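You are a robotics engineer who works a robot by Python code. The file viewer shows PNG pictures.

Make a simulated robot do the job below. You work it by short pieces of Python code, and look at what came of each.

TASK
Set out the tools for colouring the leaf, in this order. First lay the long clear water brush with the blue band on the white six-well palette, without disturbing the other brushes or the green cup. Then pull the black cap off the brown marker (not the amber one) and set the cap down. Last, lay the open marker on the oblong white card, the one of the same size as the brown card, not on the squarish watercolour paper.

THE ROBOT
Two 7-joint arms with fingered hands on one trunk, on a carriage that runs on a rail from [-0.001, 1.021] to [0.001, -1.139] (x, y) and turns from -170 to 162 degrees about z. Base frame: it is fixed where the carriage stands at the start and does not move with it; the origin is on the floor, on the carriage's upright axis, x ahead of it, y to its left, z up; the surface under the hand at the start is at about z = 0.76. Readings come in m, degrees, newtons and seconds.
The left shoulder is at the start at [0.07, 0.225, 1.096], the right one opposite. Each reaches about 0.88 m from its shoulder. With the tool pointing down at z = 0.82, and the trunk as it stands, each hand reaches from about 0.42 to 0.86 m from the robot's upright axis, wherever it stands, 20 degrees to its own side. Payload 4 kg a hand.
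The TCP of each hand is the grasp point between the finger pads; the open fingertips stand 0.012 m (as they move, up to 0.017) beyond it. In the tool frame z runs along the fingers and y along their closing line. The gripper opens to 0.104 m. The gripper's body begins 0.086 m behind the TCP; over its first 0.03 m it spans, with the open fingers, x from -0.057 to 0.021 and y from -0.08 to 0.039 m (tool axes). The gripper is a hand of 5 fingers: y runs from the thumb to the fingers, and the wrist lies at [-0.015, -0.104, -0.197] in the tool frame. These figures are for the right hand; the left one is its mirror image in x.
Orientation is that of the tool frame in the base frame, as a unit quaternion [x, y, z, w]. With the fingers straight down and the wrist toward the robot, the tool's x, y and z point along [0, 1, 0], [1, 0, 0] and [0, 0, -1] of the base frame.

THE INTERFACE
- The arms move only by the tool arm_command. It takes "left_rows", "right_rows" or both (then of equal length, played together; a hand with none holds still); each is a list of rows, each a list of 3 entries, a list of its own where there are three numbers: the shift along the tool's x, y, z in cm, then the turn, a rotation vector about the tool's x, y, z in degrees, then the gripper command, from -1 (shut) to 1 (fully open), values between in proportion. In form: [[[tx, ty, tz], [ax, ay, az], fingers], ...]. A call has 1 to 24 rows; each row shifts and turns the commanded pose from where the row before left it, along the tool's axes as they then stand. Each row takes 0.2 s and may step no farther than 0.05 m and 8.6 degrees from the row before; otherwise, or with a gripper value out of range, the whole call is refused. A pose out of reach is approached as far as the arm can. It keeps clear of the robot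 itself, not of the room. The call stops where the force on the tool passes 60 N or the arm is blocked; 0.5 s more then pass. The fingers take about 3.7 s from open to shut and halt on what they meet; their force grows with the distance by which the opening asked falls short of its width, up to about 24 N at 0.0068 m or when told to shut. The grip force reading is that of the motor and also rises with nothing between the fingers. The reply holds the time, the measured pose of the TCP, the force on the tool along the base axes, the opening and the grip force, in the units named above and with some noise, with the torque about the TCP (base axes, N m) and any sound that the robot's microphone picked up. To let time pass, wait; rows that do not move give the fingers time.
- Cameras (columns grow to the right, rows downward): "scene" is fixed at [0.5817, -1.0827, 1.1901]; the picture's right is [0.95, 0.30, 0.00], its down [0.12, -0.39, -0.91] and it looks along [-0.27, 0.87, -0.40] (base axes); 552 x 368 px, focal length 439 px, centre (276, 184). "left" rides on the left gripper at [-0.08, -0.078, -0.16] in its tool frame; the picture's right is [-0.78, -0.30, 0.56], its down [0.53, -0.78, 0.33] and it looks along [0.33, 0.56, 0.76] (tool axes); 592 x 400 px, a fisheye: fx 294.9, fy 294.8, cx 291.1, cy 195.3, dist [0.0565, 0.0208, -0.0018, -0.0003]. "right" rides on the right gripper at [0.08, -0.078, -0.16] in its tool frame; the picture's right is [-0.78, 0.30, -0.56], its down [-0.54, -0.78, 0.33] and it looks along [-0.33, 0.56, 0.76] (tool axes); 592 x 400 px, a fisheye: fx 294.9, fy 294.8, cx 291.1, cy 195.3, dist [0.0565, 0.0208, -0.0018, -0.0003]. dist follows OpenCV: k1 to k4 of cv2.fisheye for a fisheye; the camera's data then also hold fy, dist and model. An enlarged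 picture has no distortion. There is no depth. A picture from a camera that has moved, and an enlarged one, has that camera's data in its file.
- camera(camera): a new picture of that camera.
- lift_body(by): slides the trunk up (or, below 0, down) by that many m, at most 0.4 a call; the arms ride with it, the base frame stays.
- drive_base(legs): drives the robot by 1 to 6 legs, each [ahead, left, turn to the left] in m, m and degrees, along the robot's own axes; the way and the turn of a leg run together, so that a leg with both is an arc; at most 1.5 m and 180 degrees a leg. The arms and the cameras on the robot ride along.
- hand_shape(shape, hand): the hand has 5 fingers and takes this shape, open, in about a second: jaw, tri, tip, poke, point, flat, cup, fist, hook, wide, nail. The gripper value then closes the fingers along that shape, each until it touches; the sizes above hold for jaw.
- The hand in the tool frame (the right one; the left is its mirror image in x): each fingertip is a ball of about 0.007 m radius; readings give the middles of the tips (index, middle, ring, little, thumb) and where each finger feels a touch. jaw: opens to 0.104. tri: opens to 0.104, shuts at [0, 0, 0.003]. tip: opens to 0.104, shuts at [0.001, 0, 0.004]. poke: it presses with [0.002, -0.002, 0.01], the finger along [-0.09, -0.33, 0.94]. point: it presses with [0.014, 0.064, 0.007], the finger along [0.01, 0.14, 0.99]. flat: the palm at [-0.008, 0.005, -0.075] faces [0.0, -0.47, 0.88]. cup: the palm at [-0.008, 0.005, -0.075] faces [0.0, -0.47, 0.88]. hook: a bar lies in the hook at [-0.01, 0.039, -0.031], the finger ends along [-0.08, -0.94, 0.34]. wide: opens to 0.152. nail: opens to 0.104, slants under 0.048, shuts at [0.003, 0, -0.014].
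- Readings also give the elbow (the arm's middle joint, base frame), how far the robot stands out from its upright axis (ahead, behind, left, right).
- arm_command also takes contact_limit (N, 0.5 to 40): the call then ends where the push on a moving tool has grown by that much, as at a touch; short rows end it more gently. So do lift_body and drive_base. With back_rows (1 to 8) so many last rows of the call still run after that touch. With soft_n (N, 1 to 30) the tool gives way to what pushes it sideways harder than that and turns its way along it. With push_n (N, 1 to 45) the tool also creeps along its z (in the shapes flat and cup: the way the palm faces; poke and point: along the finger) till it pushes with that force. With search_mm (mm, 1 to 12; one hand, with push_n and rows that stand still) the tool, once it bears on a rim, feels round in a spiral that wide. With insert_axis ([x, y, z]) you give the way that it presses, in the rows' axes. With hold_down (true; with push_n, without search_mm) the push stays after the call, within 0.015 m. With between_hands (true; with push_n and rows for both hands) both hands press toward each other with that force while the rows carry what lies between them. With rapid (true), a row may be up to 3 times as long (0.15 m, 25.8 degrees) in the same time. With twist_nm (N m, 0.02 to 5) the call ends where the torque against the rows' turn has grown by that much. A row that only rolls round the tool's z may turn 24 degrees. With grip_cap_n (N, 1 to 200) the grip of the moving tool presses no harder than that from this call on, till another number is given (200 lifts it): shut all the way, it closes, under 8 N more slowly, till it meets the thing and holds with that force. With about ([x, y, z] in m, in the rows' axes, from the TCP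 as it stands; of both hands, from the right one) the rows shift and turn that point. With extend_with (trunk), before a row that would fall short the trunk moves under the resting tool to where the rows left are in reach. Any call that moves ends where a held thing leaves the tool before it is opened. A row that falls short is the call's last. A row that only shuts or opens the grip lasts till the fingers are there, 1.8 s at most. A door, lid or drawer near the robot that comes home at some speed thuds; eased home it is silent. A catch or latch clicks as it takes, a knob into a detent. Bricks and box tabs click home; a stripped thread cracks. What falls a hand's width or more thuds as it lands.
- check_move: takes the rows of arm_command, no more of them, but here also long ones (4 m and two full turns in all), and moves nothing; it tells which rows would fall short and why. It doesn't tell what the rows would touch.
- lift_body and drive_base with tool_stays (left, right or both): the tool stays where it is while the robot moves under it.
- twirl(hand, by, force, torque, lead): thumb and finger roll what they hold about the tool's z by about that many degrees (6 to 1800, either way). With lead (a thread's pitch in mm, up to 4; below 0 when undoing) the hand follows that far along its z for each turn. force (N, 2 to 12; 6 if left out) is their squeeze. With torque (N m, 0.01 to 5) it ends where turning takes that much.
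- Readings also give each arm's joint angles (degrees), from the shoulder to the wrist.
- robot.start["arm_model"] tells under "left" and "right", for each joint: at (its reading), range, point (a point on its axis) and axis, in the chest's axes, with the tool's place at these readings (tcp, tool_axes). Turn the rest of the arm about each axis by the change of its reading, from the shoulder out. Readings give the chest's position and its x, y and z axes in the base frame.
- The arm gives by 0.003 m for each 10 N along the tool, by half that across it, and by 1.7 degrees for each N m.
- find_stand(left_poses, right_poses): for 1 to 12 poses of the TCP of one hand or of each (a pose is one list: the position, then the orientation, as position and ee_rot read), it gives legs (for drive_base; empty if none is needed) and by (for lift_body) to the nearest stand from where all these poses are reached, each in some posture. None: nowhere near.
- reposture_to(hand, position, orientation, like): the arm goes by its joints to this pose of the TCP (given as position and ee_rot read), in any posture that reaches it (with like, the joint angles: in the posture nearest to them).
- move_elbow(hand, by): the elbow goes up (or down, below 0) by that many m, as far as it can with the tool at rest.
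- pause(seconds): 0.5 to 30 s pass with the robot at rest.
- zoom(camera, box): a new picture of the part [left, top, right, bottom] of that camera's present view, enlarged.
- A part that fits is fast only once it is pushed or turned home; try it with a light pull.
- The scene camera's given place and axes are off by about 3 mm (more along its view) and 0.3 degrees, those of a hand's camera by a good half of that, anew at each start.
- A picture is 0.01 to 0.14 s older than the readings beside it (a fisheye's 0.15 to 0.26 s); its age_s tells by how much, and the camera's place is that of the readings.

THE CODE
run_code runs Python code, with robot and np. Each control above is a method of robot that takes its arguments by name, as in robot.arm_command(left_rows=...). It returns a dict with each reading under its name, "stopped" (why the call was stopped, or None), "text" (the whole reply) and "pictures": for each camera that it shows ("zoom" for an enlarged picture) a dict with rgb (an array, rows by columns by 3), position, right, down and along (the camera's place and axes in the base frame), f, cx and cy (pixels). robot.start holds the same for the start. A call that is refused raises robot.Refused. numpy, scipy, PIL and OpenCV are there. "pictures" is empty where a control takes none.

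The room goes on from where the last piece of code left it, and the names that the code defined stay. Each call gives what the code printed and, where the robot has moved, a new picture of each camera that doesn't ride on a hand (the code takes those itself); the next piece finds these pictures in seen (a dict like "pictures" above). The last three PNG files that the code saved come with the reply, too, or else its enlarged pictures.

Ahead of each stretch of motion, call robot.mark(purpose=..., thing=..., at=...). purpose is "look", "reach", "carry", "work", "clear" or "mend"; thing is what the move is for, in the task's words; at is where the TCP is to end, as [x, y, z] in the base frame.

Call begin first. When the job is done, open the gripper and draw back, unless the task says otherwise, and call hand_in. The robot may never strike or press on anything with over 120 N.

Request:
begin()

```text
The code runs in /workdir/runs/start0.
time: 0.0
left_position: [0.6039, 0.1834, 0.9686]
left_ee_rot: [0.707, 0.707, 0.001, 0.0]
left_contact_force: [0.3, -0.5, 0.5]
left_moment: [0.0, -0.01, 0.0]
left_gripper_width: 0.1037
left_gripper_force: 0.1
left_shape: jaw
left_fingertips: [[-0.0062, 0.0572, 0.0035], [0.0105, 0.0589, 0.0047], [0.0273, 0.0602, -0.0004], [0.0427, 0.0565, -0.0189], [-0.0002, -0.0587, 0.0019]]
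left_joint angles: [66.2, 36.2, -44.9, 104.6, 46.0, -99.2, 45.2]
left_elbow: [0.333, 0.4125, 0.9957]
right_position: [0.4394, -0.2799, 0.9976]
right_ee_rot: [0.706, 0.708, 0.0, 0.0]
right_contact_force: [-0.5, 0.2, 0.2]
right_moment: [0.04, 0.01, -0.01]
right_gripper_width: 0.1038
right_gripper_force: 0.0
right_shape: jaw
right_fingertips: [[0.0058, 0.058, 0.0036], [-0.0102, 0.0588, 0.0038], [-0.0269, 0.0589, 0.0002], [-0.0425, 0.0569, -0.0189], [-0.0004, -0.0601, 0.0008]]
right_joint angles: [65.9, 72.3, -40.9, 135.0, 71.5, -93.4, 54.6]
right_elbow: [0.1813, -0.5455, 1.0601]
trunk travel left (down, up): [-0.591, 0.349]
robot x, y, heading: [0.0043, 0.0016, 0.2]
stands out: [0.679, 0.228, 1.241, 1.359]
chest position: [0.0007, -0.0, 1.0964]
chest axes: [[1.0, 0.0, 0.0], [0.0, 1.0, 0.0], [0.0, 0.0, 1.0]]
at 0 s; pictures: scene
```

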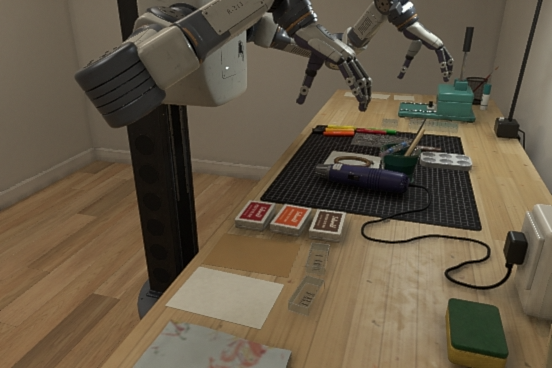

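```python
from PIL import Image
import cv2, json
print(robot.start.keys())
print(robot.start['arm_model'])
def save(p,name,s=1):
    im=Image.fromarray(p['rgb'])
    if s!=1: im=im.resize((int(im.width*s),int(im.height*s)),Image.LANCZOS)
    im.save(name)
L0=robot.camera(camera='left')['pictures']['left']
R0=robot.camera(camera='right')['pictures']['right']
S0=robot.camera(camera='scene')['pictures']['scene']
save(L0,'l.png',2);save(R0,'r.png',2);save(S0,'s.png',2)
for p in (L0,R0,S0): print({k:v for k,v in p.items() if k!='rgb'})
```

```text
dict_keys(['stopped', 'text', 'time', 'left_position', 'left_ee_rot', 'left_contact_force', 'left_moment', 'left_gripper_width', 'left_gripper_force', 'left_shape', 'left_fingertips', 'left_joint angles', 'left_elbow', 'right_position', 'right_ee_rot', 'right_contact_force', 'right_moment', 'right_gripper_width', 'right_gripper_force', 'right_shape', 'right_fingertips', 'right_joint angles', 'right_elbow', 'trunk travel left (down, up)', 'robot x, y, heading', 'stands out', 'chest position', 'chest axes', 'pictures', 'arm_model'])
{'left': {'at': [66.2, 36.19, -44.9, 104.62, 45.95, -99.23, 45.22], 'range': [[-66.0, 170.0], [-23.0, 147.0], [-147.0, 147.0], [2.0, 144.0], [-164.0, 164.0], [-115.0, 115.0], [-172.0, 172.0]], 'point': [[0.07, 0.155, 0.0], [0.07, 0.225, 0.0], [0.1453, 0.2852, -0.0332], [0.3344, 0.4143, -0.1012], [0.3991, 0.3512, -0.0491], [0.499, 0.1988, 0.0698], [0.5321, 0.1988, 0.0259]], 'axis': [[0.0, -1.0, 0.0], [0.4036, 0.0, 0.9149], [-0.7384, -0.5904, 0.3257], [0.0977, -0.5716, -0.8147], [-0.4592, 0.7003, -0.5465], [-0.5667, -0.7047, -0.4269], [-0.6016, -0.0002, 0.7988]], 'slides': [False, False, False, False, False, False, False], 'tcp': [0.6034, 0.1838, -0.1274], 'tool_axes': [[-0.0005, 1.0, -0.0002], [1.0, 0.0005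, -0.0003], [-0.0003, -0.0002, -1.0]]}, 'right': {'at': [65.87, 72.34, -40.94, 134.98, 71.52, -93.38, 54.62], 'range': [[-66.0, 170.0], [-23.0, 147.0], [-147.0, 147.0], [2.0, 144.0], [-164.0, 164.0], [-115.0, 115.0], [-172.0, 172.0]], 'point': [[0.07, -0.155, 0.0], [0.07, -0.225, 0.0], [0.0982, -0.3222, -0.0127], [0.1817, -0.545, -0.0335], [0.2416, -0.4723, 0.0113], [0.3343, -0.2952, 0.0972], [0.3674, -0.2951, 0.0533]], 'axis': [[0.0, -1.0, 0.0], [-0.4088, 0.0, -0.9126], [0.2769, -0.9529, -0.1241], [-0.3891, -0.2292, 0.8922], [0.4258, 0.8141, 0.3948], [0.6514, -0.5787, 0.4907], [0.6018, 0.0002, -0.7987]], 'slides': [False, False, False, False, False, False, False], 'tcp': [0.4387, -0.2801, -0.1], 'tool_axes': [[-0.0004, 1.0, -0.0001], [1.0, 0.0004, 0.0], [0.0, -0.0001, -1.0]]}}
{'position': array([0.5266, 0.1038, 1.1291]), 'right': array([-0.2948, -0.7763, -0.5571]), 'down': array([-0.7766,  0.5345, -0.3337]), 'along': array([ 0.5568,  0.3343, -0.7605]), 'f': 294.9, 'cx': 291.1, 'cy': 195.3, 'fy': 294.8, 'dist': array([ 0.0565,  0.0208, -0.0018, -0.0003]), 'model': 'fisheye', 'age_s': 0.179}
{'position': array([ 0.3612, -0.2002,  1.1576]), 'right': array([ 0.2947, -0.7761,  0.5576]), 'down': array([-0.7764, -0.5346, -0.3337]), 'along': array([ 0.5571, -0.3345, -0.7601]), 'f': 294.9, 'cx': 291.1, 'cy': 195.3, 'fy': 294.8, 'dist': array([ 0.0565,  0.0208, -0.0018, -0.0003]), 'model': 'fisheye', 'age_s': 0.25}
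{'position': array([ 0.5817, -1.0827,  1.1901]), 'right': array([0.955 , 0.2966, 0.    ]), 'down': array([ 0.1201, -0.3867, -0.9143]), 'along': array([-0.2712,  0.8732, -0.4049]), 'f': 439.0, 'cx': 276.0, 'cy': 184.0, 'age_s': 0.028}
at 0 s; pictures: l.png, r.png, s.png
```

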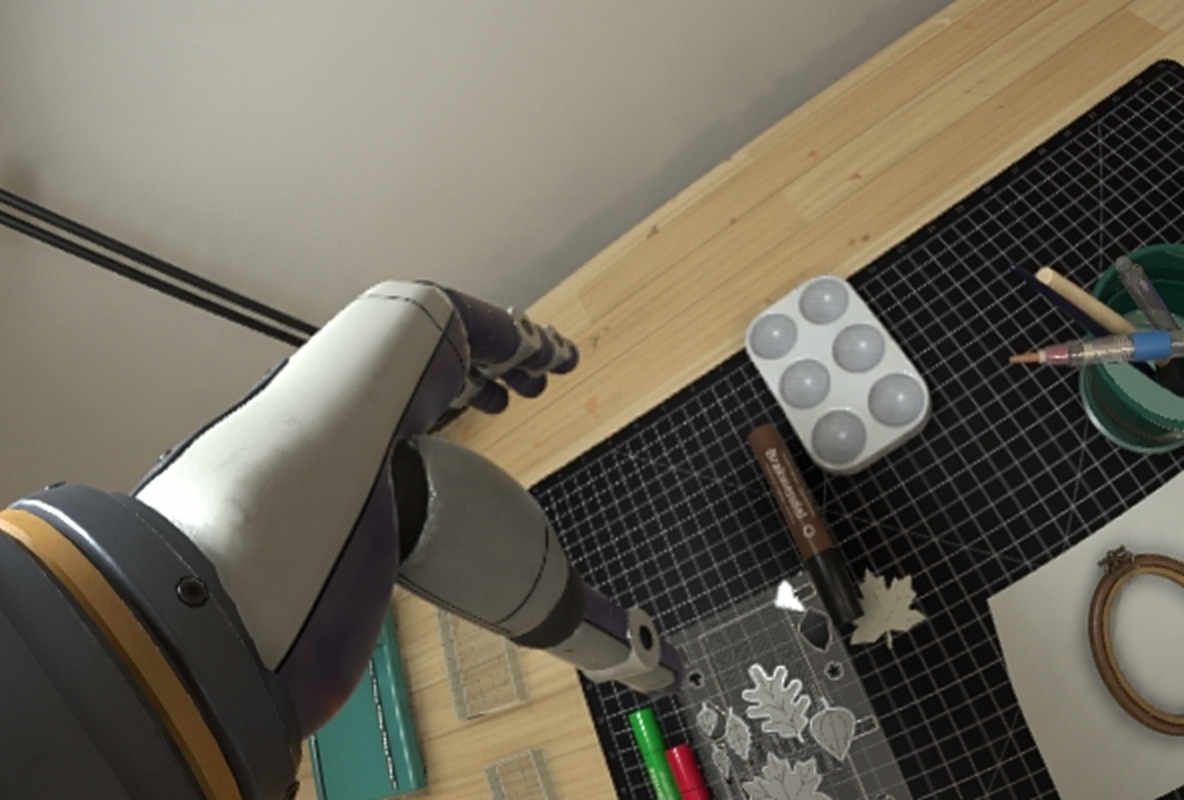

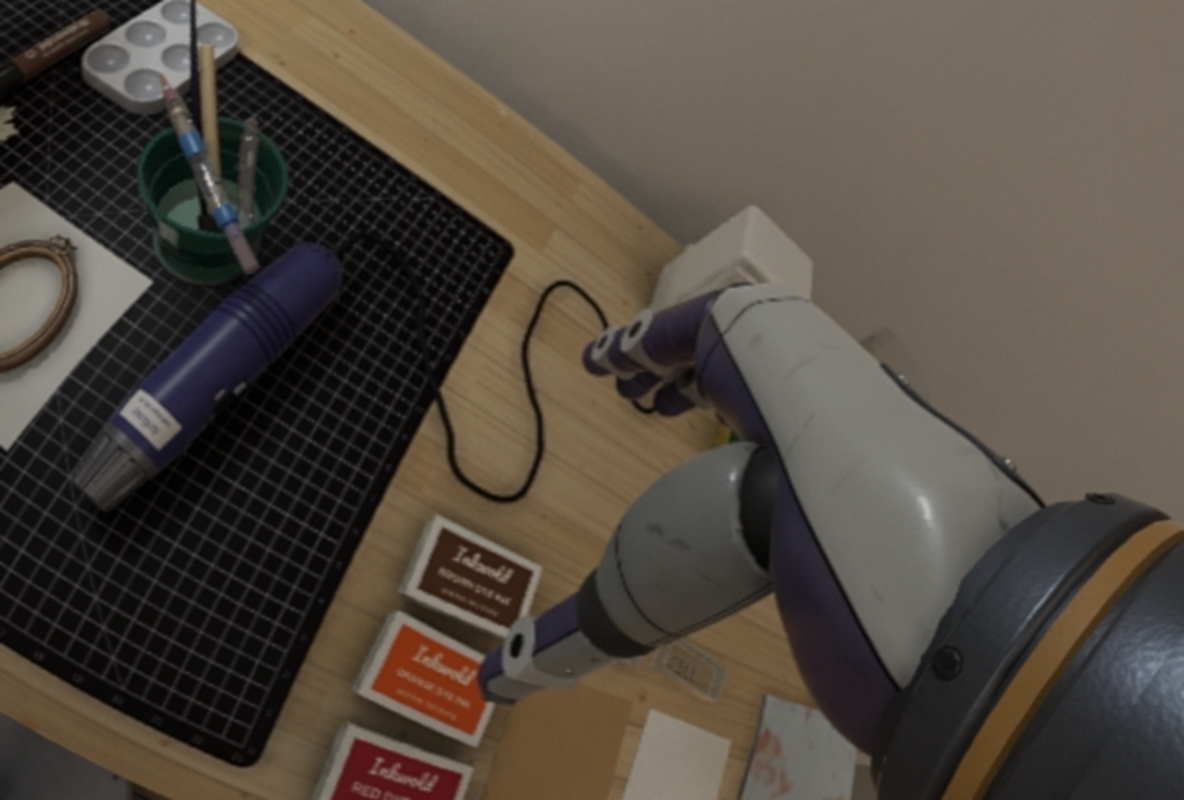

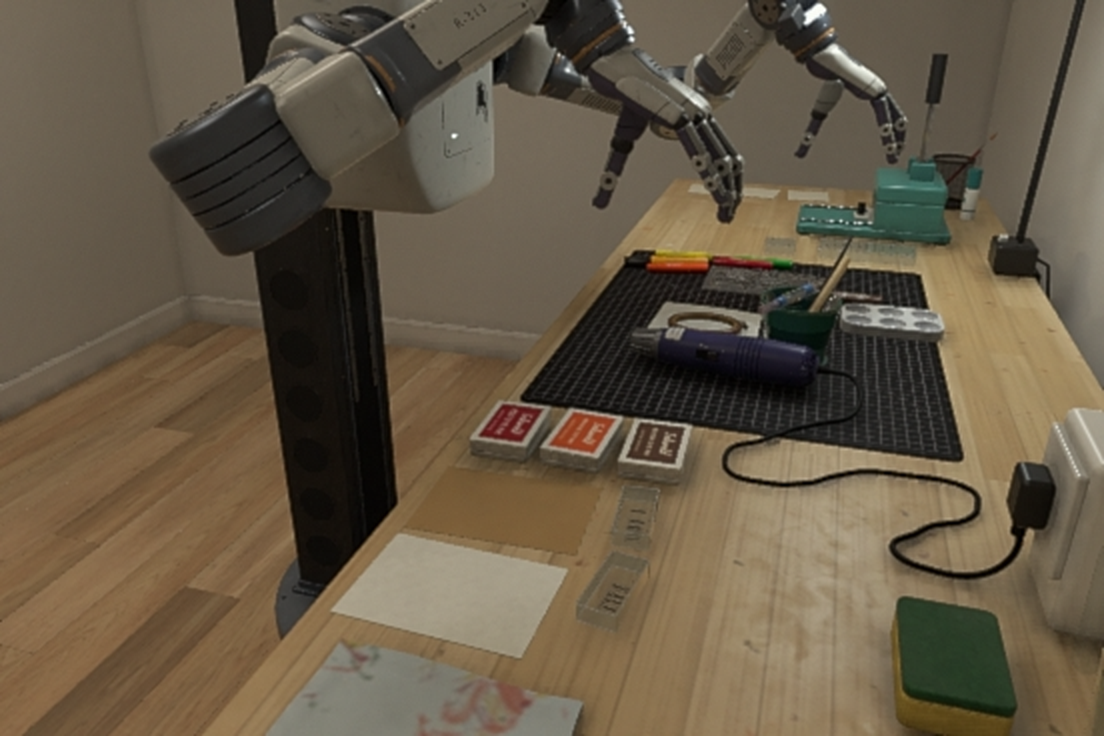

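```python
def zoom(cam,box,name=None):
    r=robot.zoom(camera=cam,box=box); p=r['pictures']['zoom']
    if name: save(p,name)
    return p
ZS=zoom('scene',[360,105,480,185],'zs.png')
ZL=zoom('left',[472,110,592,240],'zl.png')
ZR=zoom('right',[40,10,190,160],'zr.png')
for p in (ZS,ZL,ZR): print(p['rgb'].shape,{k:v for k,v in p.items() if k!='rgb'})
```

```text
(368, 552, 3) {'position': array([ 0.5817, -1.0827,  1.1901]), 'right': array([0.955 , 0.2966, 0.    ]), 'down': array([ 0.1201, -0.3867, -0.9143]), 'along': array([-0.2712,  0.8732, -0.4049]), 'f': 2019.3, 'cx': -386.4, 'cy': 363.4, 'age_s': 0.028}
(592, 592, 3) {'position': array([0.5266, 0.1038, 1.1291]), 'right': array([-0.2948, -0.7763, -0.5571]), 'down': array([-0.7766,  0.5345, -0.3337]), 'along': array([ 0.5568,  0.3343, -0.7605]), 'f': 762.8, 'cx': -522.3, 'cy': 372.8, 'age_s': 0.179}
(592, 592, 3) {'position': array([ 0.3612, -0.2002,  1.1576]), 'right': array([ 0.2947, -0.7761,  0.5576]), 'down': array([-0.7764, -0.5346, -0.3337]), 'along': array([ 0.5571, -0.3345, -0.7601]), 'f': 687.6, 'cx': 836.4, 'cy': 647.2, 'age_s': 0.25}
at 0 s; pictures: zs.png, zl.png, zr.png
```

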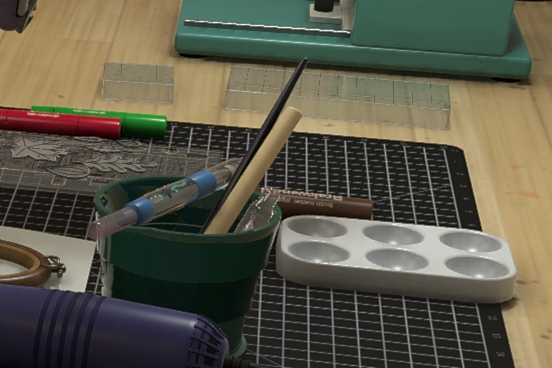

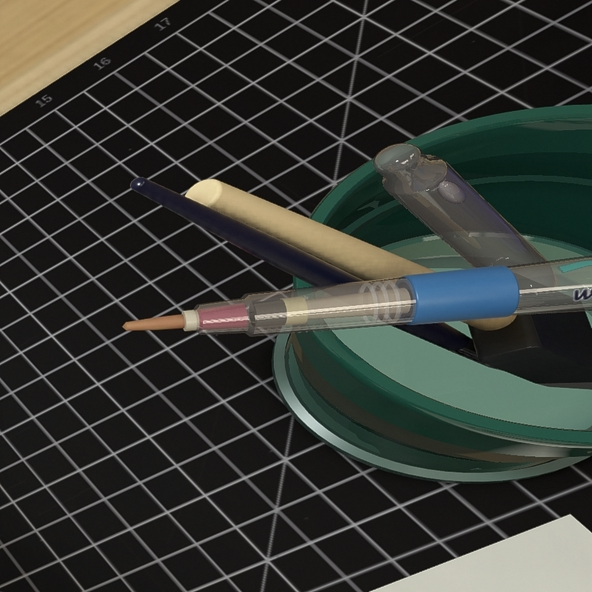

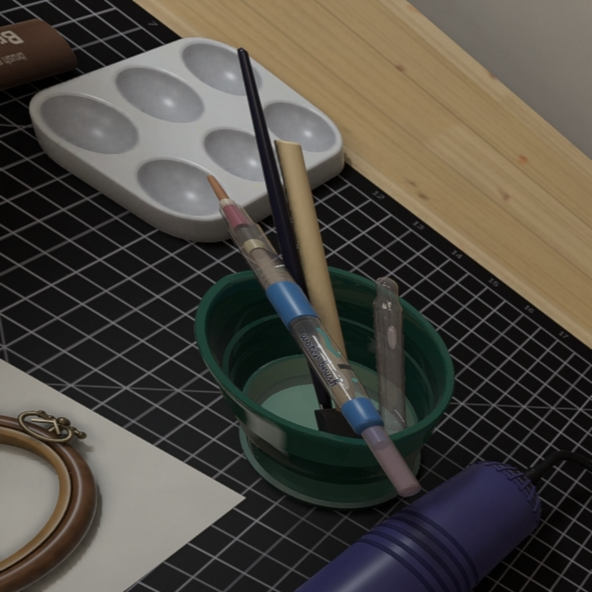

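```python
from scipy.spatial.transform import Rotation as Rot
np.set_printoptions(precision=4,suppress=True,linewidth=160)
def axes(p):
    M=np.array([p['right'],p['down'],p['along']],float).T
    u,s,vt=np.linalg.svd(M); return u@vt
def ray(p,u,v):
    if p.get('model')=='fisheye':
        K=np.array([[p['f'],0,p['cx']],[0,p['fy'],p['cy']],[0,0,1.]])
        x,y=cv2.fisheye.undistortPoints(np.array([[[u,v]]],float),K,np.array(p['dist'],float))[0,0]
    else:
        x=(u-p['cx'])/p['f'];y=(v-p['cy'])/p.get('fy',p['f'])
    d=axes(p)@np.array([x,y,1.]); return np.array(p['position'],float),d/np.linalg.norm(d)
def proj(p,X):
    X=np.atleast_2d(np.array(X,float)); c=(X-p['position'])@axes(p)
    if p.get('model')=='fisheye':
        r=np.hypot(c[:,0],c[:,1]); th=np.arctan2(r,c[:,2]); k=p['dist']
        td=th*(1+k[0]*th**2+k[1]*th**4+k[2]*th**6+k[3]*th**8)
        return np.c_[p['cx']+p['f']*td*c[:,0]/r,p['cy']+p['fy']*td*c[:,1]/r]
    return np.c_[p['cx']+p['f']*c[:,0]/c[:,2],p['cy']+p['f']*c[:,1]/c[:,2]]
def onz(p,u,v,z):
    o,d=ray(p,u,v); return o+d*(z-o[2])/d[2]
def tri(*obs):
    A=np.zeros((3,3));b=np.zeros(3);rs=[]
    for p,u,v in obs:
        o,d=ray(p,u,v);M=np.eye(3)-np.outer(d,d);A+=M;b+=M@o;rs.append((o,M))
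    X=np.linalg.solve(A,b); return X,[round(float(np.linalg.norm(M@(X-o))),4) for o,M in rs]
print('brush tip',tri((ZL,123,326),(ZR,210,177)))
print('navy top',tri((ZL,137,184),(ZR,242,51),(ZS,305,60)))
print('wood top',tri((ZL,204,190),(ZR,288,144),(ZS,293,111)))
print('clear top',tri((ZL,397,156),(ZR,387,283),(ZS,271,192)))
print('blue band front',tri((ZL,412,299),(ZR,281,287),(ZS,210,179)))
print('blue band back',tri((ZL,516,290),(ZR,301,320),(ZS,195,186)))
print('brush end',tri((ZR,408,490),(ZS,96,230)))
print('blue2',tri((ZR,361,415),(ZS,141,210)))
print('paper corner',tri((ZL,571,515),(ZR,244,497)))
ZL2=zoom('left',[350,125,490,335],'zl2.png')
ZR2=zoom('right',[0,0,130,80],'zr2.png')
ZS2=zoom('scene',[150,200,350,340],'zs2.png')
```

```text
brush tip (array([0.6086, 0.0212, 0.8454]), [0.0012, 0.0012])
navy top (array([0.6215, 0.0131, 0.9052]), [0.0005, 0.0014, 0.0011])
wood top (array([ 0.6191, -0.0049,  0.8822]), [0.0016, 0.0021, 0.0011])
clear top (array([ 0.6125, -0.0523,  0.8527]), [0.0014, 0.0016, 0.0011])
blue band front (array([ 0.5801, -0.0287,  0.8488]), [0.0004, 0.0021, 0.0018])
blue band back (array([ 0.5722, -0.0432,  0.8488]), [0.0006, 0.0026, 0.0027])
brush end (array([ 0.5295, -0.1177,  0.8462]), [0.0017, 0.0017])
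blue2 (array([ 0.5486, -0.0843,  0.8471]), [0.002, 0.002])
paper corner (array([ 0.5226, -0.0485,  0.7631]), [0.0018, 0.0018])
at 0 s; pictures: zl2.png, zr2.png, zs2.png
```

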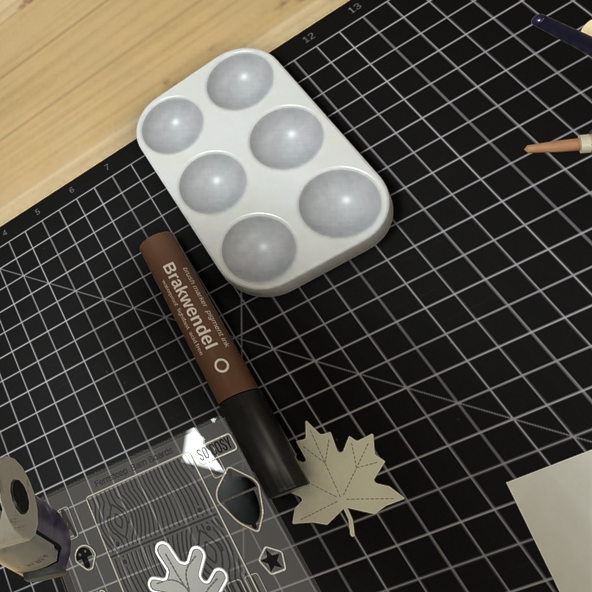

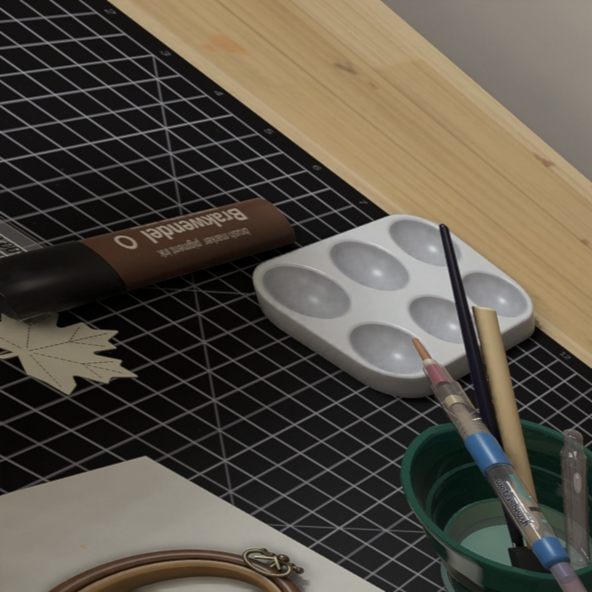

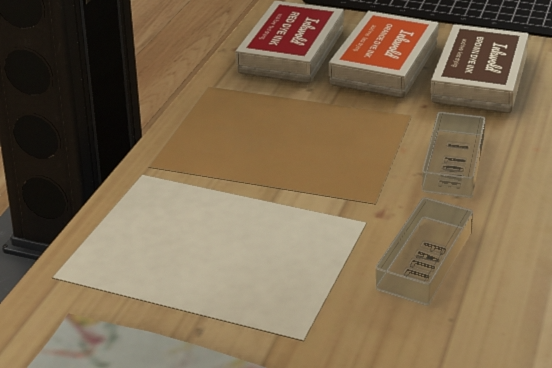

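```python
print('white card',[onz(ZS2,u,v,0.76) for u,v in [(142,175),(365,223),(303,340),(53,277)]])
print('brown card',[onz(ZS2,u,v,0.76) for u,v in [(210,88),(411,116),(377,204),(148,167)]])
wl=[(172,125),(240,80),(213,182),(286,137),(259,248),(340,202)]
wr=[(424,240),(496,295),(369,265),(446,320),(306,292),(392,350)]
ws=[(470,240),(478,266),(393,234),(396,259),(318,227),(318,252)]
for a,b,c in zip(wl,wr,ws): print('well',tri((ZL2,*a),(ZR2,*b),(ZS,*c)))
print('paper corner2',tri((ZL2,507,482),(ZR2,146,457)))
print('leaf tip',tri((ZL2,406,498),(ZR2,66,395)))
print('marker O',tri((ZL2,222,365),(ZR2,126,241)))
print('marker end',tri((ZL2,157,240),(ZR2,279,222),(ZS,372,209)))
print('marker joint',tri((ZL2,239,396),(ZR2,105,263)))
def topdown(p,x0,x1,y0,y1,z,res=0.0005):
    xs=np.arange(x1,x0,-res);ys=np.arange(y1,y0,-res)
    X,Y=np.meshgrid(xs,ys,indexing='ij')
    uv=proj(p,np.c_[X.ravel(),Y.ravel(),np.full(X.size,z)]).astype(np.float32)
    im=cv2.remap(p['rgb'],uv[:,0].reshape(X.shape),uv[:,1].reshape(X.shape),cv2.INTER_CUBIC)
    im=np.ascontiguousarray(im)
    st=0.05 if res>=0.0004 else 0.02
    for x in np.arange(np.ceil(x0/st)*st,x1,st):
        r=int(round((x1-x)/res));cv2.line(im,(0,r),(12,r),(255,255,0),1);cv2.putText(im,'%.2f'%x,(14,r+4),0,0.4,(255,255,0))
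    for y in np.arange(np.ceil(y0/st)*st,y1,st):
        c=int(round((y1-y)/res));cv2.line(im,(c,0),(c,12),(255,255,0),1);cv2.putText(im,'%.2f'%y,(c-15,24),0,0.4,(255,255,0))
    return im
Image.fromarray(topdown(L0,0.35,0.85,-0.15,0.40,0.763,0.0006)).save('tl.png')
Image.fromarray(topdown(R0,0.2,0.85,-0.7,0.2,0.763,0.0009)).save('tr.png')
Image.fromarray(topdown(S0,0.15,0.9,-0.8,0.6,0.762,0.0012)).save('ts.png')
```

```text
white card [array([ 0.2716, -0.5248,  0.76  ]), array([ 0.4233, -0.5304,  0.76  ]), array([ 0.4203, -0.6363,  0.76  ]), array([ 0.2684, -0.6306,  0.76  ])]
brown card [array([ 0.2695, -0.4096,  0.76  ]), array([ 0.4198, -0.4034,  0.76  ]), array([ 0.425 , -0.5098,  0.76  ]), array([ 0.2712, -0.5154,  0.76  ])]
well (array([0.7287, 0.1129, 0.7813]), [0.0005, 0.0014, 0.0012])
well (array([0.7301, 0.0712, 0.7801]), [0.0002, 0.0018, 0.0016])
well (array([0.6866, 0.1118, 0.7807]), [0.0009, 0.002, 0.0012])
well (array([0.6875, 0.0707, 0.7801]), [0.001, 0.0017, 0.0008])
well (array([0.6446, 0.1111, 0.7805]), [0.0011, 0.0024, 0.0015])
well (array([0.6454, 0.0695, 0.7798]), [0.0012, 0.0019, 0.001])
paper corner2 (array([0.5216, 0.0839, 0.7638]), [0.0019, 0.0019])
leaf tip (array([0.5282, 0.1186, 0.765 ]), [0.0023, 0.0023])
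marker O (array([0.6026, 0.1532, 0.7857]), [0.0014, 0.0014])
marker end (array([0.6752, 0.1503, 0.7802]), [0.0005, 0.0033, 0.003])
marker joint (array([0.5896, 0.1542, 0.778 ]), [0.0005, 0.0005])
at 0 s; pictures: tl.png, tr.png, ts.png
```

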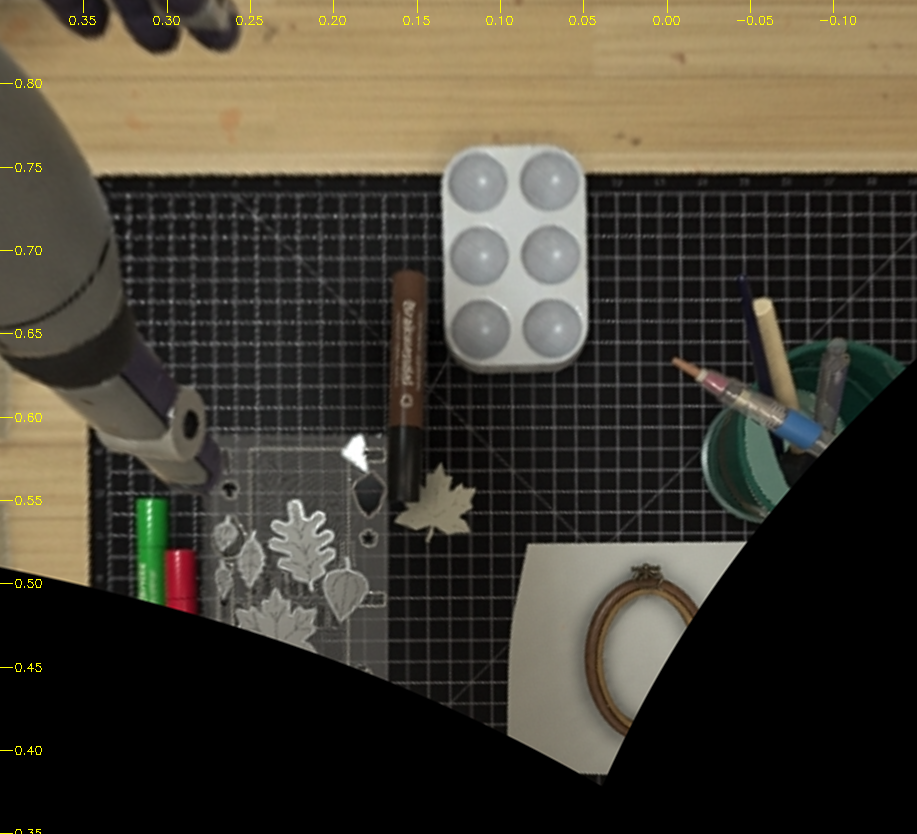

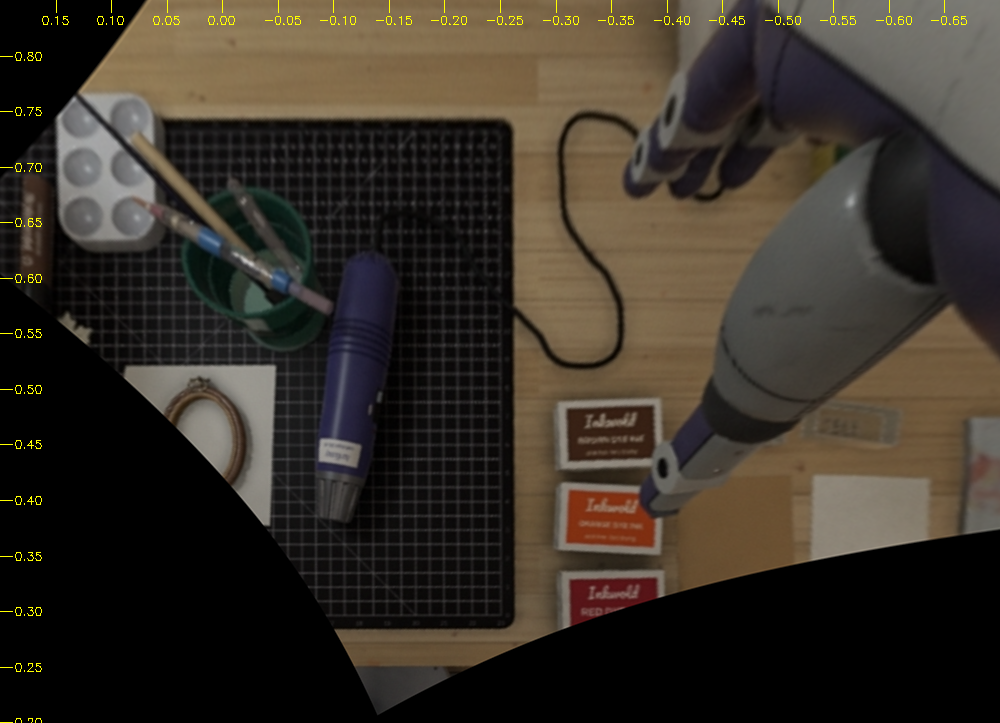

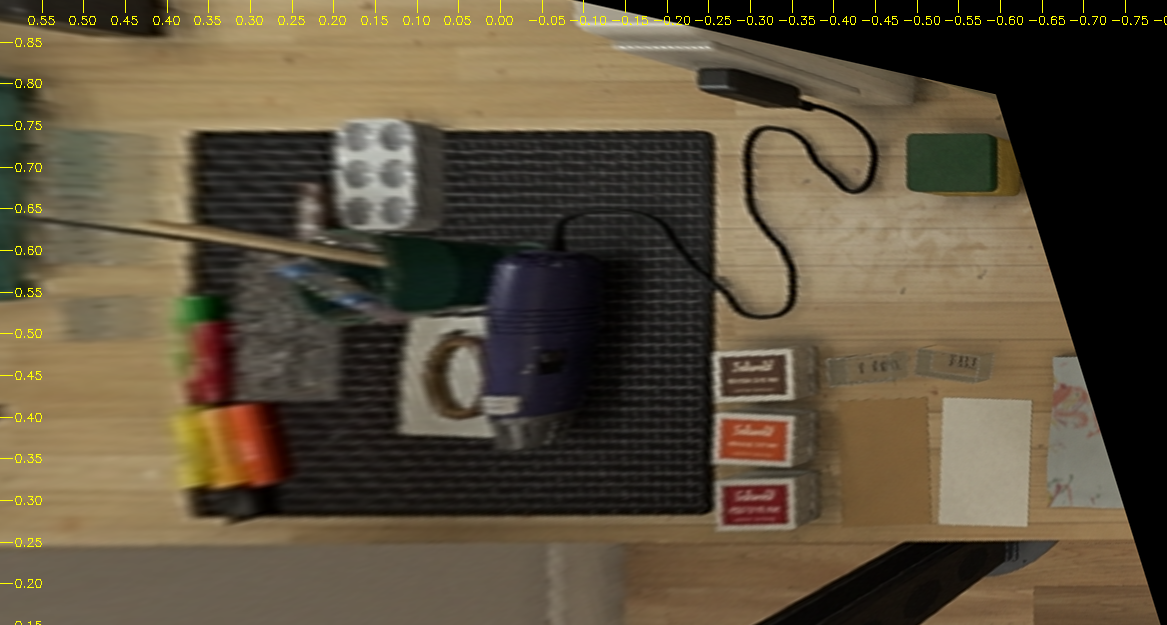

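```python
ZS3=zoom('scene',[305,105,405,165],'zs3.png')
ZL3=zoom('left',[355,205,455,320],'zl3.png')
ZR3=zoom('right',[62,32,162,142],'zr3.png')
pts=np.array([onz(ZR,u,v,0.84) for u,v in [(199,320),(215,287),(255,272),(340,272),(410,305),(443,345),(450,385),(425,425),(330,440),(270,415),(220,370)]])
print(pts)
def circ(P):
    A=np.c_[2*P[:,0],2*P[:,1],np.ones(len(P))];b=(P[:,:2]**2).sum(1);s=np.linalg.lstsq(A,b,rcond=None)[0];return s[:2],np.sqrt(s[2]+s[0]**2+s[1]**2)
print(circ(pts))
```

```text
[[ 0.5468 -0.0186  0.84  ]
 [ 0.5646 -0.0116  0.84  ]
 [ 0.5826 -0.0146  0.84  ]
 [ 0.61   -0.0326  0.84  ]
 [ 0.6183 -0.0607  0.84  ]
 [ 0.6098 -0.0829  0.84  ]
 [ 0.592  -0.0977  0.84  ]
 [ 0.5647 -0.1027  0.84  ]
 [ 0.5316 -0.082   0.84  ]
 [ 0.5266 -0.0609  0.84  ]
 [ 0.5322 -0.0374  0.84  ]]
(array([ 0.5718, -0.0577]), np.float64(0.04569001839926422))
at 0 s; pictures: zs3.png, zl3.png, zr3.png
```

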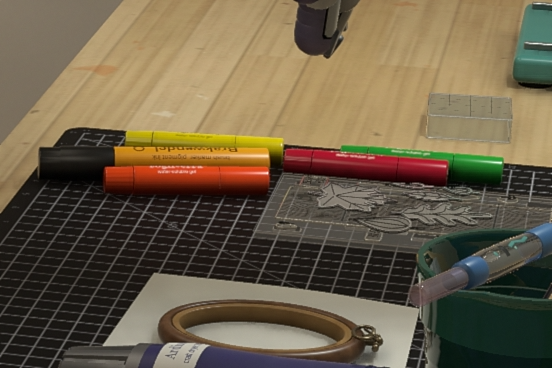

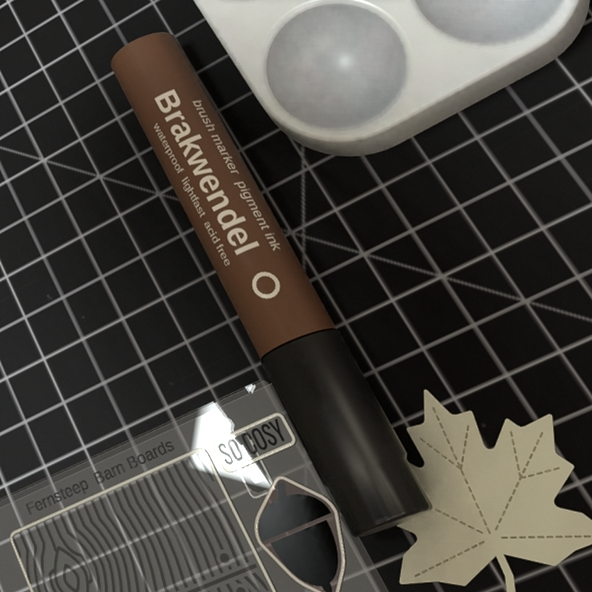

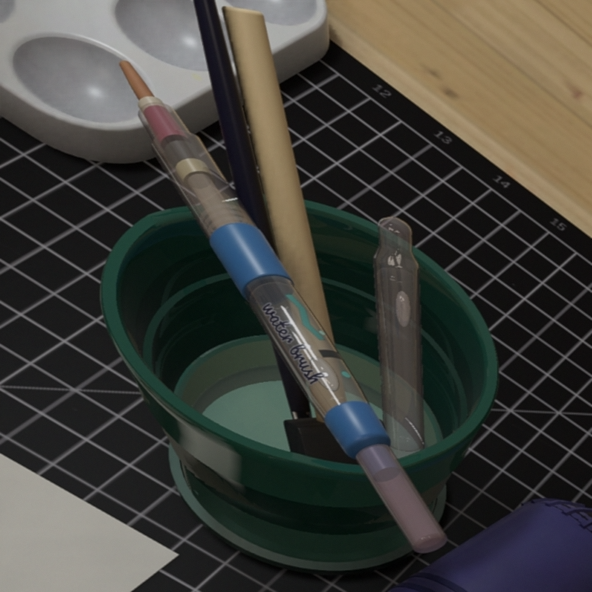

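```python
from scipy.spatial.transform import Slerp
RD=Rot.from_matrix(np.array([[0,1,0],[1,0,0],[0,0,-1.]]).T)
def ori(yaw,pitch=0,roll=0):
    # yaw about base z; pitch about tool x (+ = fingers tip forward, toward tool +y); roll about tool y
    return Rot.from_euler('z',yaw,degrees=True)*RD*Rot.from_euler('x',-pitch,degrees=True)*Rot.from_euler('y',roll,degrees=True)
state=dict(robot.start)
def upd(r):
    state.update({k:v for k,v in r.items() if k not in('pictures',)}); return r
def pose(h): return np.array(state[h+'_position'],float),Rot.from_quat(state[h+'_ee_rot'])
def gv(w): return float(np.clip(2*w/0.104-1,-1,1))
def rows_from(p0,R0_,seq):
    rows=[];p,R=p0,R0_
    for q,Q,g in seq:
        rows.append([[float(v) for v in R.inv().apply(np.array(q)-p)*100],[float(v) for v in (R.inv()*Q).as_rotvec(degrees=True)],float(g)])
        p,R=np.array(q,float),Q
    return rows
def chk(**kw):
    a={h+'_rows':rows_from(*pose(h),s) for h,s in kw.items()}
    r=robot.check_move(**a); print(r['text']); return r
def show(r,hs=('left','right')):
    print('stopped:',r.get('stopped'),'t',r.get('time'))
    for h in hs:
        for k in ('position','ee_rot','contact_force','moment','gripper_width','gripper_force','fingertips','joint angles','elbow'):
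            if h+'_'+k in r: print(' ',h,k,r[h+'_'+k])
    for k in r:
        if k not in robot.start: print(' *',k,r[k])
print(ori(0,20).as_matrix())
for yaw in (-90,-60,-30,60,90):
    print('--- palette yaw',yaw)
    chk(right=[([0.566,-0.053,0.92],ori(-30),0),([0.566,-0.053,0.847],ori(-30),0),([0.566,-0.053,0.94],ori(-30),0),([0.687,0.091,0.9],ori(yaw),0),([0.687,0.091,0.79],ori(yaw),0)])
print('--- marker')
chk(right=[([0.613,0.153,0.85],ori(90),0),([0.613,0.153,0.775],ori(90),0),([0.55,0.05,0.97],ori(0),0),([0.346,-0.58,0.9],ori(-90),0),([0.346,-0.58,0.775],ori(-90),0)])
for a in [(111,62),(172,35),(258,357),(334,328),(352,530),(429,500)]: print(onz(ZL3,*a,0.773))
```

```text
[[ 0.      0.9397  0.342 ]
 [ 1.      0.      0.    ]
 [ 0.      0.342  -0.9397]]
--- palette yaw -90
right hand would fall short: row 4, 5 (row 4: the arm is stretched; short by 0.057 m and 18.0 degrees; no clear posture reaches the last pose from here; with extend_with the robot looks for a place from which the rows are in reach)
right fingertips at the last pose, as now bent (base frame): [[0.693, 0.032, 0.786], [0.676, 0.031, 0.785], [0.659, 0.031, 0.789], [0.644, 0.033, 0.808], [0.687, 0.149, 0.787]]
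--- palette yaw -60
right hand would fall short: row 4, 5 (row 4: the arm would meet the other arm; short by 0.04 m and 6.0 degrees; no clear posture reaches the last pose from here; it does with the tool turned by [29.0, -8.0, 0.0] degrees about the base axes; with extend_with the robot looks for a place from which the rows are in reach)
right fingertips at the last pose, as now bent (base frame): [[0.721, 0.043, 0.786], [0.707, 0.033, 0.785], [0.692, 0.025, 0.789], [0.678, 0.019, 0.808], [0.658, 0.141, 0.787]]
--- palette yaw -30
right hand would fall short: row 5 (row 5: the arm would meet the other arm; short by 0.104 m and 0.0 degrees; another posture of the arm reaches the last pose; with extend_with the robot looks for a place from which the rows are in reach)
right fingertips at the last pose, as now bent (base frame): [[0.74, 0.066, 0.786], [0.733, 0.051, 0.785], [0.724, 0.036, 0.789], [0.715, 0.024, 0.808], [0.636, 0.12, 0.787]]
--- palette yaw 60
every row is in reach
right fingertips at the last pose, as now bent (base frame): [[0.711, 0.143, 0.786], [0.726, 0.136, 0.785], [0.741, 0.127, 0.789], [0.753, 0.118, 0.808], [0.658, 0.039, 0.787]]
--- palette yaw 90
right hand would fall short: row 5 (row 5: the arm is stretched; short by 0.097 m and 1.0 degrees; no clear posture reaches the last pose from here; it does with the tool turned by [21.0, -21.0, 0.0] degrees about the base axes; with extend_with the robot looks for a place from which the rows are in reach)
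right fingertips at the last pose, as now bent (base frame): [[0.681, 0.148, 0.786], [0.698, 0.149, 0.785], [0.715, 0.149, 0.789], [0.73, 0.147, 0.808], [0.687, 0.031, 0.787]]
--- marker
every row is in reach
right fingertips at the last pose, as now bent (base frame): [[0.35, -0.638, 0.771], [0.333, -0.639, 0.77], [0.316, -0.639, 0.774], [0.301, -0.637, 0.793], [0.345, -0.521, 0.772]]
[0.6801 0.1616 0.773 ]
[0.6779 0.143  0.773 ]
[0.592  0.1652 0.773 ]
[0.5906 0.1455 0.773 ]
[0.5495 0.1653 0.773 ]
[0.5491 0.1467 0.773 ]
at 0 s; pictures: scene
```

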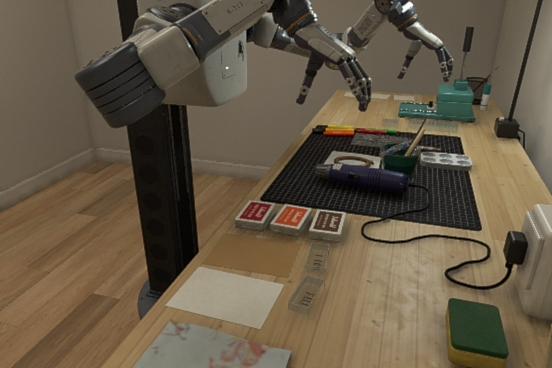

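```python
for dy in (0.15,0.2,0.25):
    o=np.array([0,dy,0])
    print('--- dy',dy)
    chk(right=[([0.566,-0.053,0.92]-o,ori(-30),0),([0.566,-0.053,0.85]-o,ori(-30),0),([0.56,-0.05,0.95]-o,ori(-30),0),([0.687,0.091,0.9]-o,ori(-90),0),([0.687,0.091,0.79]-o,ori(-90),0),
      ([0.65,0.12,0.85]-o,ori(-90),0),([0.572,0.156,0.777]-o,ori(-92),0),([0.5,0.17,0.95]-o,ori(0),0),([0.46,0.13,0.777]-o,ori(0),0)])
for pr,pl in ((0,0),(0,30),(0,40),(0,50),(30,0),(40,0),(50,0)):
    print('--- pitches',pr,pl)
    chk(right=[([0.5,-0.033,0.93],ori(0,pr),0),([0.5,-0.033,0.93],ori(0,pr),0)],left=[([0.5,0.2,0.95],ori(0,pl),0),([0.5,0.033,0.93],ori(0,pl),0)])
ZS4=zoom('scene',[350,0,540,150],'zs4.png')
print(proj(ZS4,L0['position']))
print('machine front corners',onz(S0,399,116,0.76),onz(S0,474,122,0.76),'lamp',onz(S0,505,137,0.76))
```

```text
--- dy 0.15
right hand would fall short: row 5 (row 5: the arm is stretched; short by 0.05 m and 0.0 degrees; another posture of the arm reaches the last pose; with extend_with the robot looks for a place from which the rows are in reach)
right fingertips at the last pose, as now bent (base frame): [[0.518, -0.014, 0.773], [0.519, -0.031, 0.772], [0.519, -0.048, 0.776], [0.517, -0.063, 0.795], [0.401, -0.02, 0.774]]
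--- dy 0.2
every row is in reach
right fingertips at the last pose, as now bent (base frame): [[0.518, -0.064, 0.773], [0.519, -0.081, 0.772], [0.519, -0.098, 0.776], [0.517, -0.113, 0.795], [0.401, -0.07, 0.774]]
--- dy 0.25
every row is in reach
right fingertips at the last pose, as now bent (base frame): [[0.518, -0.114, 0.773], [0.519, -0.131, 0.772], [0.519, -0.148, 0.776], [0.517, -0.163, 0.795], [0.401, -0.12, 0.774]]
--- pitches 0 0
every row is in reach
left fingertips at the last pose, as now bent (base frame): [[0.558, 0.027, 0.927], [0.559, 0.044, 0.926], [0.56, 0.061, 0.93], [0.557, 0.076, 0.949], [0.441, 0.033, 0.929]]
right fingertips at the last pose, as now bent (base frame): [[0.558, -0.028, 0.926], [0.559, -0.045, 0.925], [0.559, -0.062, 0.929], [0.557, -0.077, 0.948], [0.441, -0.033, 0.927]]
--- pitches 0 30
every row is in reach
left fingertips at the last pose, as now bent (base frame): [[0.551, 0.027, 0.957], [0.553, 0.044, 0.956], [0.552, 0.061, 0.96], [0.539, 0.076, 0.975], [0.449, 0.033, 0.899]]
right fingertips at the last pose, as now bent (base frame): [[0.558, -0.028, 0.926], [0.559, -0.045, 0.925], [0.559, -0.062, 0.929], [0.557, -0.077, 0.948], [0.441, -0.033, 0.927]]
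--- pitches 0 40
left hand would fall short: row 1, 2 (row 1: joint 4 at its end (1 is at the shoulder); short by 0.011 m and 3.0 degrees; another posture of the arm reaches the last pose; with extend_with the robot looks for a place from which the rows are in reach)
left fingertips at the last pose, as now bent (base frame): [[0.546, 0.027, 0.965], [0.547, 0.044, 0.965], [0.546, 0.061, 0.969], [0.531, 0.076, 0.982], [0.456, 0.033, 0.891]]
right fingertips at the last pose, as now bent (base frame): [[0.558, -0.028, 0.926], [0.559, -0.045, 0.925], [0.559, -0.062, 0.929], [0.557, -0.077, 0.948], [0.441, -0.033, 0.927]]
--- pitches 0 50
left hand would fall short: row 1, 2 (row 1: joint 4 at its end (1 is at the shoulder); short by 0.015 m and 6.0 degrees; another posture of the arm reaches the last pose; with extend_with the robot looks for a place from which the rows are in reach)
left fingertips at the last pose, as now bent (base frame): [[0.539, 0.027, 0.973], [0.541, 0.044, 0.973], [0.538, 0.061, 0.976], [0.522, 0.076, 0.986], [0.463, 0.033, 0.884]]
right fingertips at the last pose, as now bent (base frame): [[0.558, -0.028, 0.926], [0.559, -0.045, 0.925], [0.559, -0.062, 0.929], [0.557, -0.077, 0.948], [0.441, -0.033, 0.927]]
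--- pitches 30 0
every row is in reach
left fingertips at the last pose, as now bent (base frame): [[0.558, 0.027, 0.927], [0.559, 0.044, 0.926], [0.56, 0.061, 0.93], [0.557, 0.076, 0.949], [0.441, 0.033, 0.929]]
right fingertips at the last pose, as now bent (base frame): [[0.552, -0.028, 0.955], [0.553, -0.045, 0.955], [0.551, -0.062, 0.958], [0.54, -0.076, 0.974], [0.45, -0.033, 0.897]]
--- pitches 40 0
right hand would fall short: row 1 (row 1: joint 4 at its end (1 is at the shoulder); short by 0.142 m and 22.0 degrees; another posture of the arm reaches the last pose; with extend_with the robot looks for a place from which the rows are in reach)
left fingertips at the last pose, as now bent (base frame): [[0.558, 0.027, 0.927], [0.559, 0.044, 0.926], [0.56, 0.061, 0.93], [0.557, 0.076, 0.949], [0.441, 0.033, 0.929]]
right fingertips at the last pose, as now bent (base frame): [[0.546, -0.028, 0.964], [0.548, -0.045, 0.963], [0.545, -0.062, 0.966], [0.531, -0.076, 0.98], [0.456, -0.033, 0.889]]
--- pitches 50 0
right hand would fall short: row 1, 2 (row 1: joint 4 at its end (1 is at the shoulder); short by 0.19 m and 36.0 degrees; another posture of the arm reaches the last pose; with extend_with the robot looks for a place from which the rows are in reach)
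left fingertips at the last pose, as now bent (base frame): [[0.558, 0.027, 0.927], [0.559, 0.044, 0.926], [0.56, 0.061, 0.93], [0.557, 0.076, 0.949], [0.441, 0.033, 0.929]]
right fingertips at the last pose, as now bent (base frame): [[0.54, -0.027, 0.971], [0.541, -0.044, 0.971], [0.538, -0.061, 0.974], [0.522, -0.076, 0.984], [0.464, -0.033, 0.882]]
[[174.5597  41.2417]]
machine front corners [0.5454 0.5773 0.76  ] [0.804  0.5729 0.76  ] lamp [0.8816 0.4152 0.76  ]
at 0 s; pictures: scene, zs4.png
```

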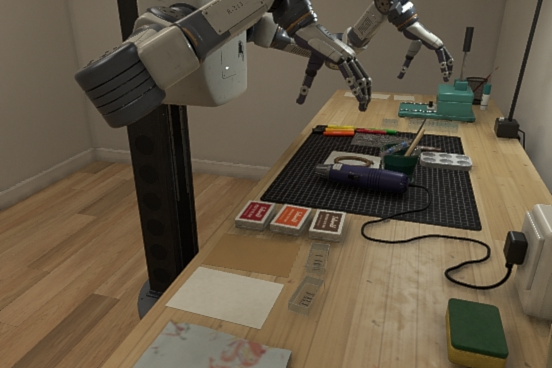

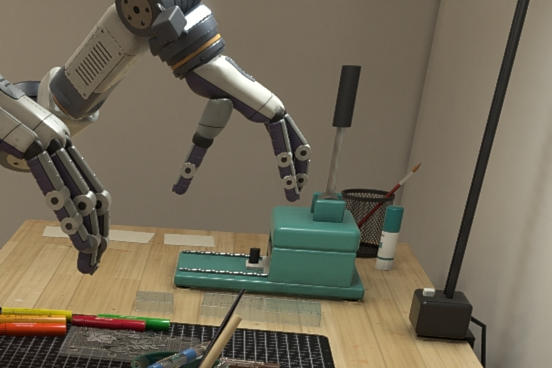

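```python
robot.mark(purpose='reach',thing='long clear water brush with the blue band',at=[0.566,-0.055,0.852])
r=upd(robot.hand_shape(shape='tri',hand='right')); show(r,['right'])
r=upd(robot.drive_base(legs=[[0,0.25,0]])); print(r['text'])
L1=robot.camera(camera='left')['pictures']['left']
R1=robot.camera(camera='right')['pictures']['right']
save(L1,'l.png',2);save(R1,'r.png',2)
```

```text
stopped: None t 0.9
  right position [0.4394, -0.2799, 0.9976]
  right ee_rot [0.706, 0.708, 0.0, 0.0]
  right contact_force [0.2, 0.0, 0.3]
  right moment [-0.02, -0.05, 0.02]
  right gripper_width 0.1026
  right gripper_force 0.1
  right fingertips [[0.0077, 0.058, 0.0027], [-0.0089, 0.0593, 0.0031], [-0.0244, -0.0088, -0.0494], [-0.0362, -0.0097, -0.055], [-0.0004, -0.0601, 0.0008]]
  right joint angles [65.9, 72.3, -40.9, 135.0, 71.5, -93.4, 54.6]
  right elbow [0.1813, -0.5455, 1.0601]
time: 2.9
left_position: [0.6037, 0.4295, 0.9692]
left_ee_rot: [0.707, 0.707, 0.001, 0.0]
left_contact_force: [0.3, -0.6, 0.3]
left_moment: [0.02, 0.01, -0.03]
left_gripper_width: 0.1037
left_gripper_force: 0.1
left_shape: jaw
left_fingertips: [[-0.0062, 0.0572, 0.0035], [0.0105, 0.0589, 0.0047], [0.0273, 0.0602, -0.0004], [0.0427, 0.0565, -0.0189], [-0.0002, -0.0587, 0.0019]]
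left_joint angles: [66.2, 36.2, -44.9, 104.6, 46.0, -99.2, 45.2]
left_elbow: [0.337, 0.6651, 0.993]
right_position: [0.4392, -0.0338, 0.9959]
right_ee_rot: [0.707, 0.707, 0.001, -0.001]
right_contact_force: [0.6, 0.6, 0.5]
right_moment: [0.02, 0.02, -0.04]
right_gripper_width: 0.1026
right_gripper_force: 0.1
right_shape: tri
right_fingertips: [[0.0077, 0.058, 0.0027], [-0.0089, 0.0593, 0.0031], [-0.0244, -0.0069, -0.0551], [-0.0368, -0.0072, -0.0611], [-0.0001, -0.0596, 0.0019]]
right_joint angles: [65.9, 72.3, -40.9, 135.0, 71.5, -93.4, 54.6]
right_elbow: [0.1827, -0.2971, 1.0631]
trunk travel left (down, up): [-0.591, 0.349]
robot x, y, heading: [-0.001, 0.2495, -0.0]
stands out: [0.679, 0.228, 0.992, 1.608]
chest position: [-0.0002, 0.2479, 1.0964]
chest axes: [[1.0, -0.0015, 0.0], [0.0015, 1.0, 0.0016], [0.0, -0.0016, 1.0]]
at 3 s; pictures: scene, l.png, r.png
```

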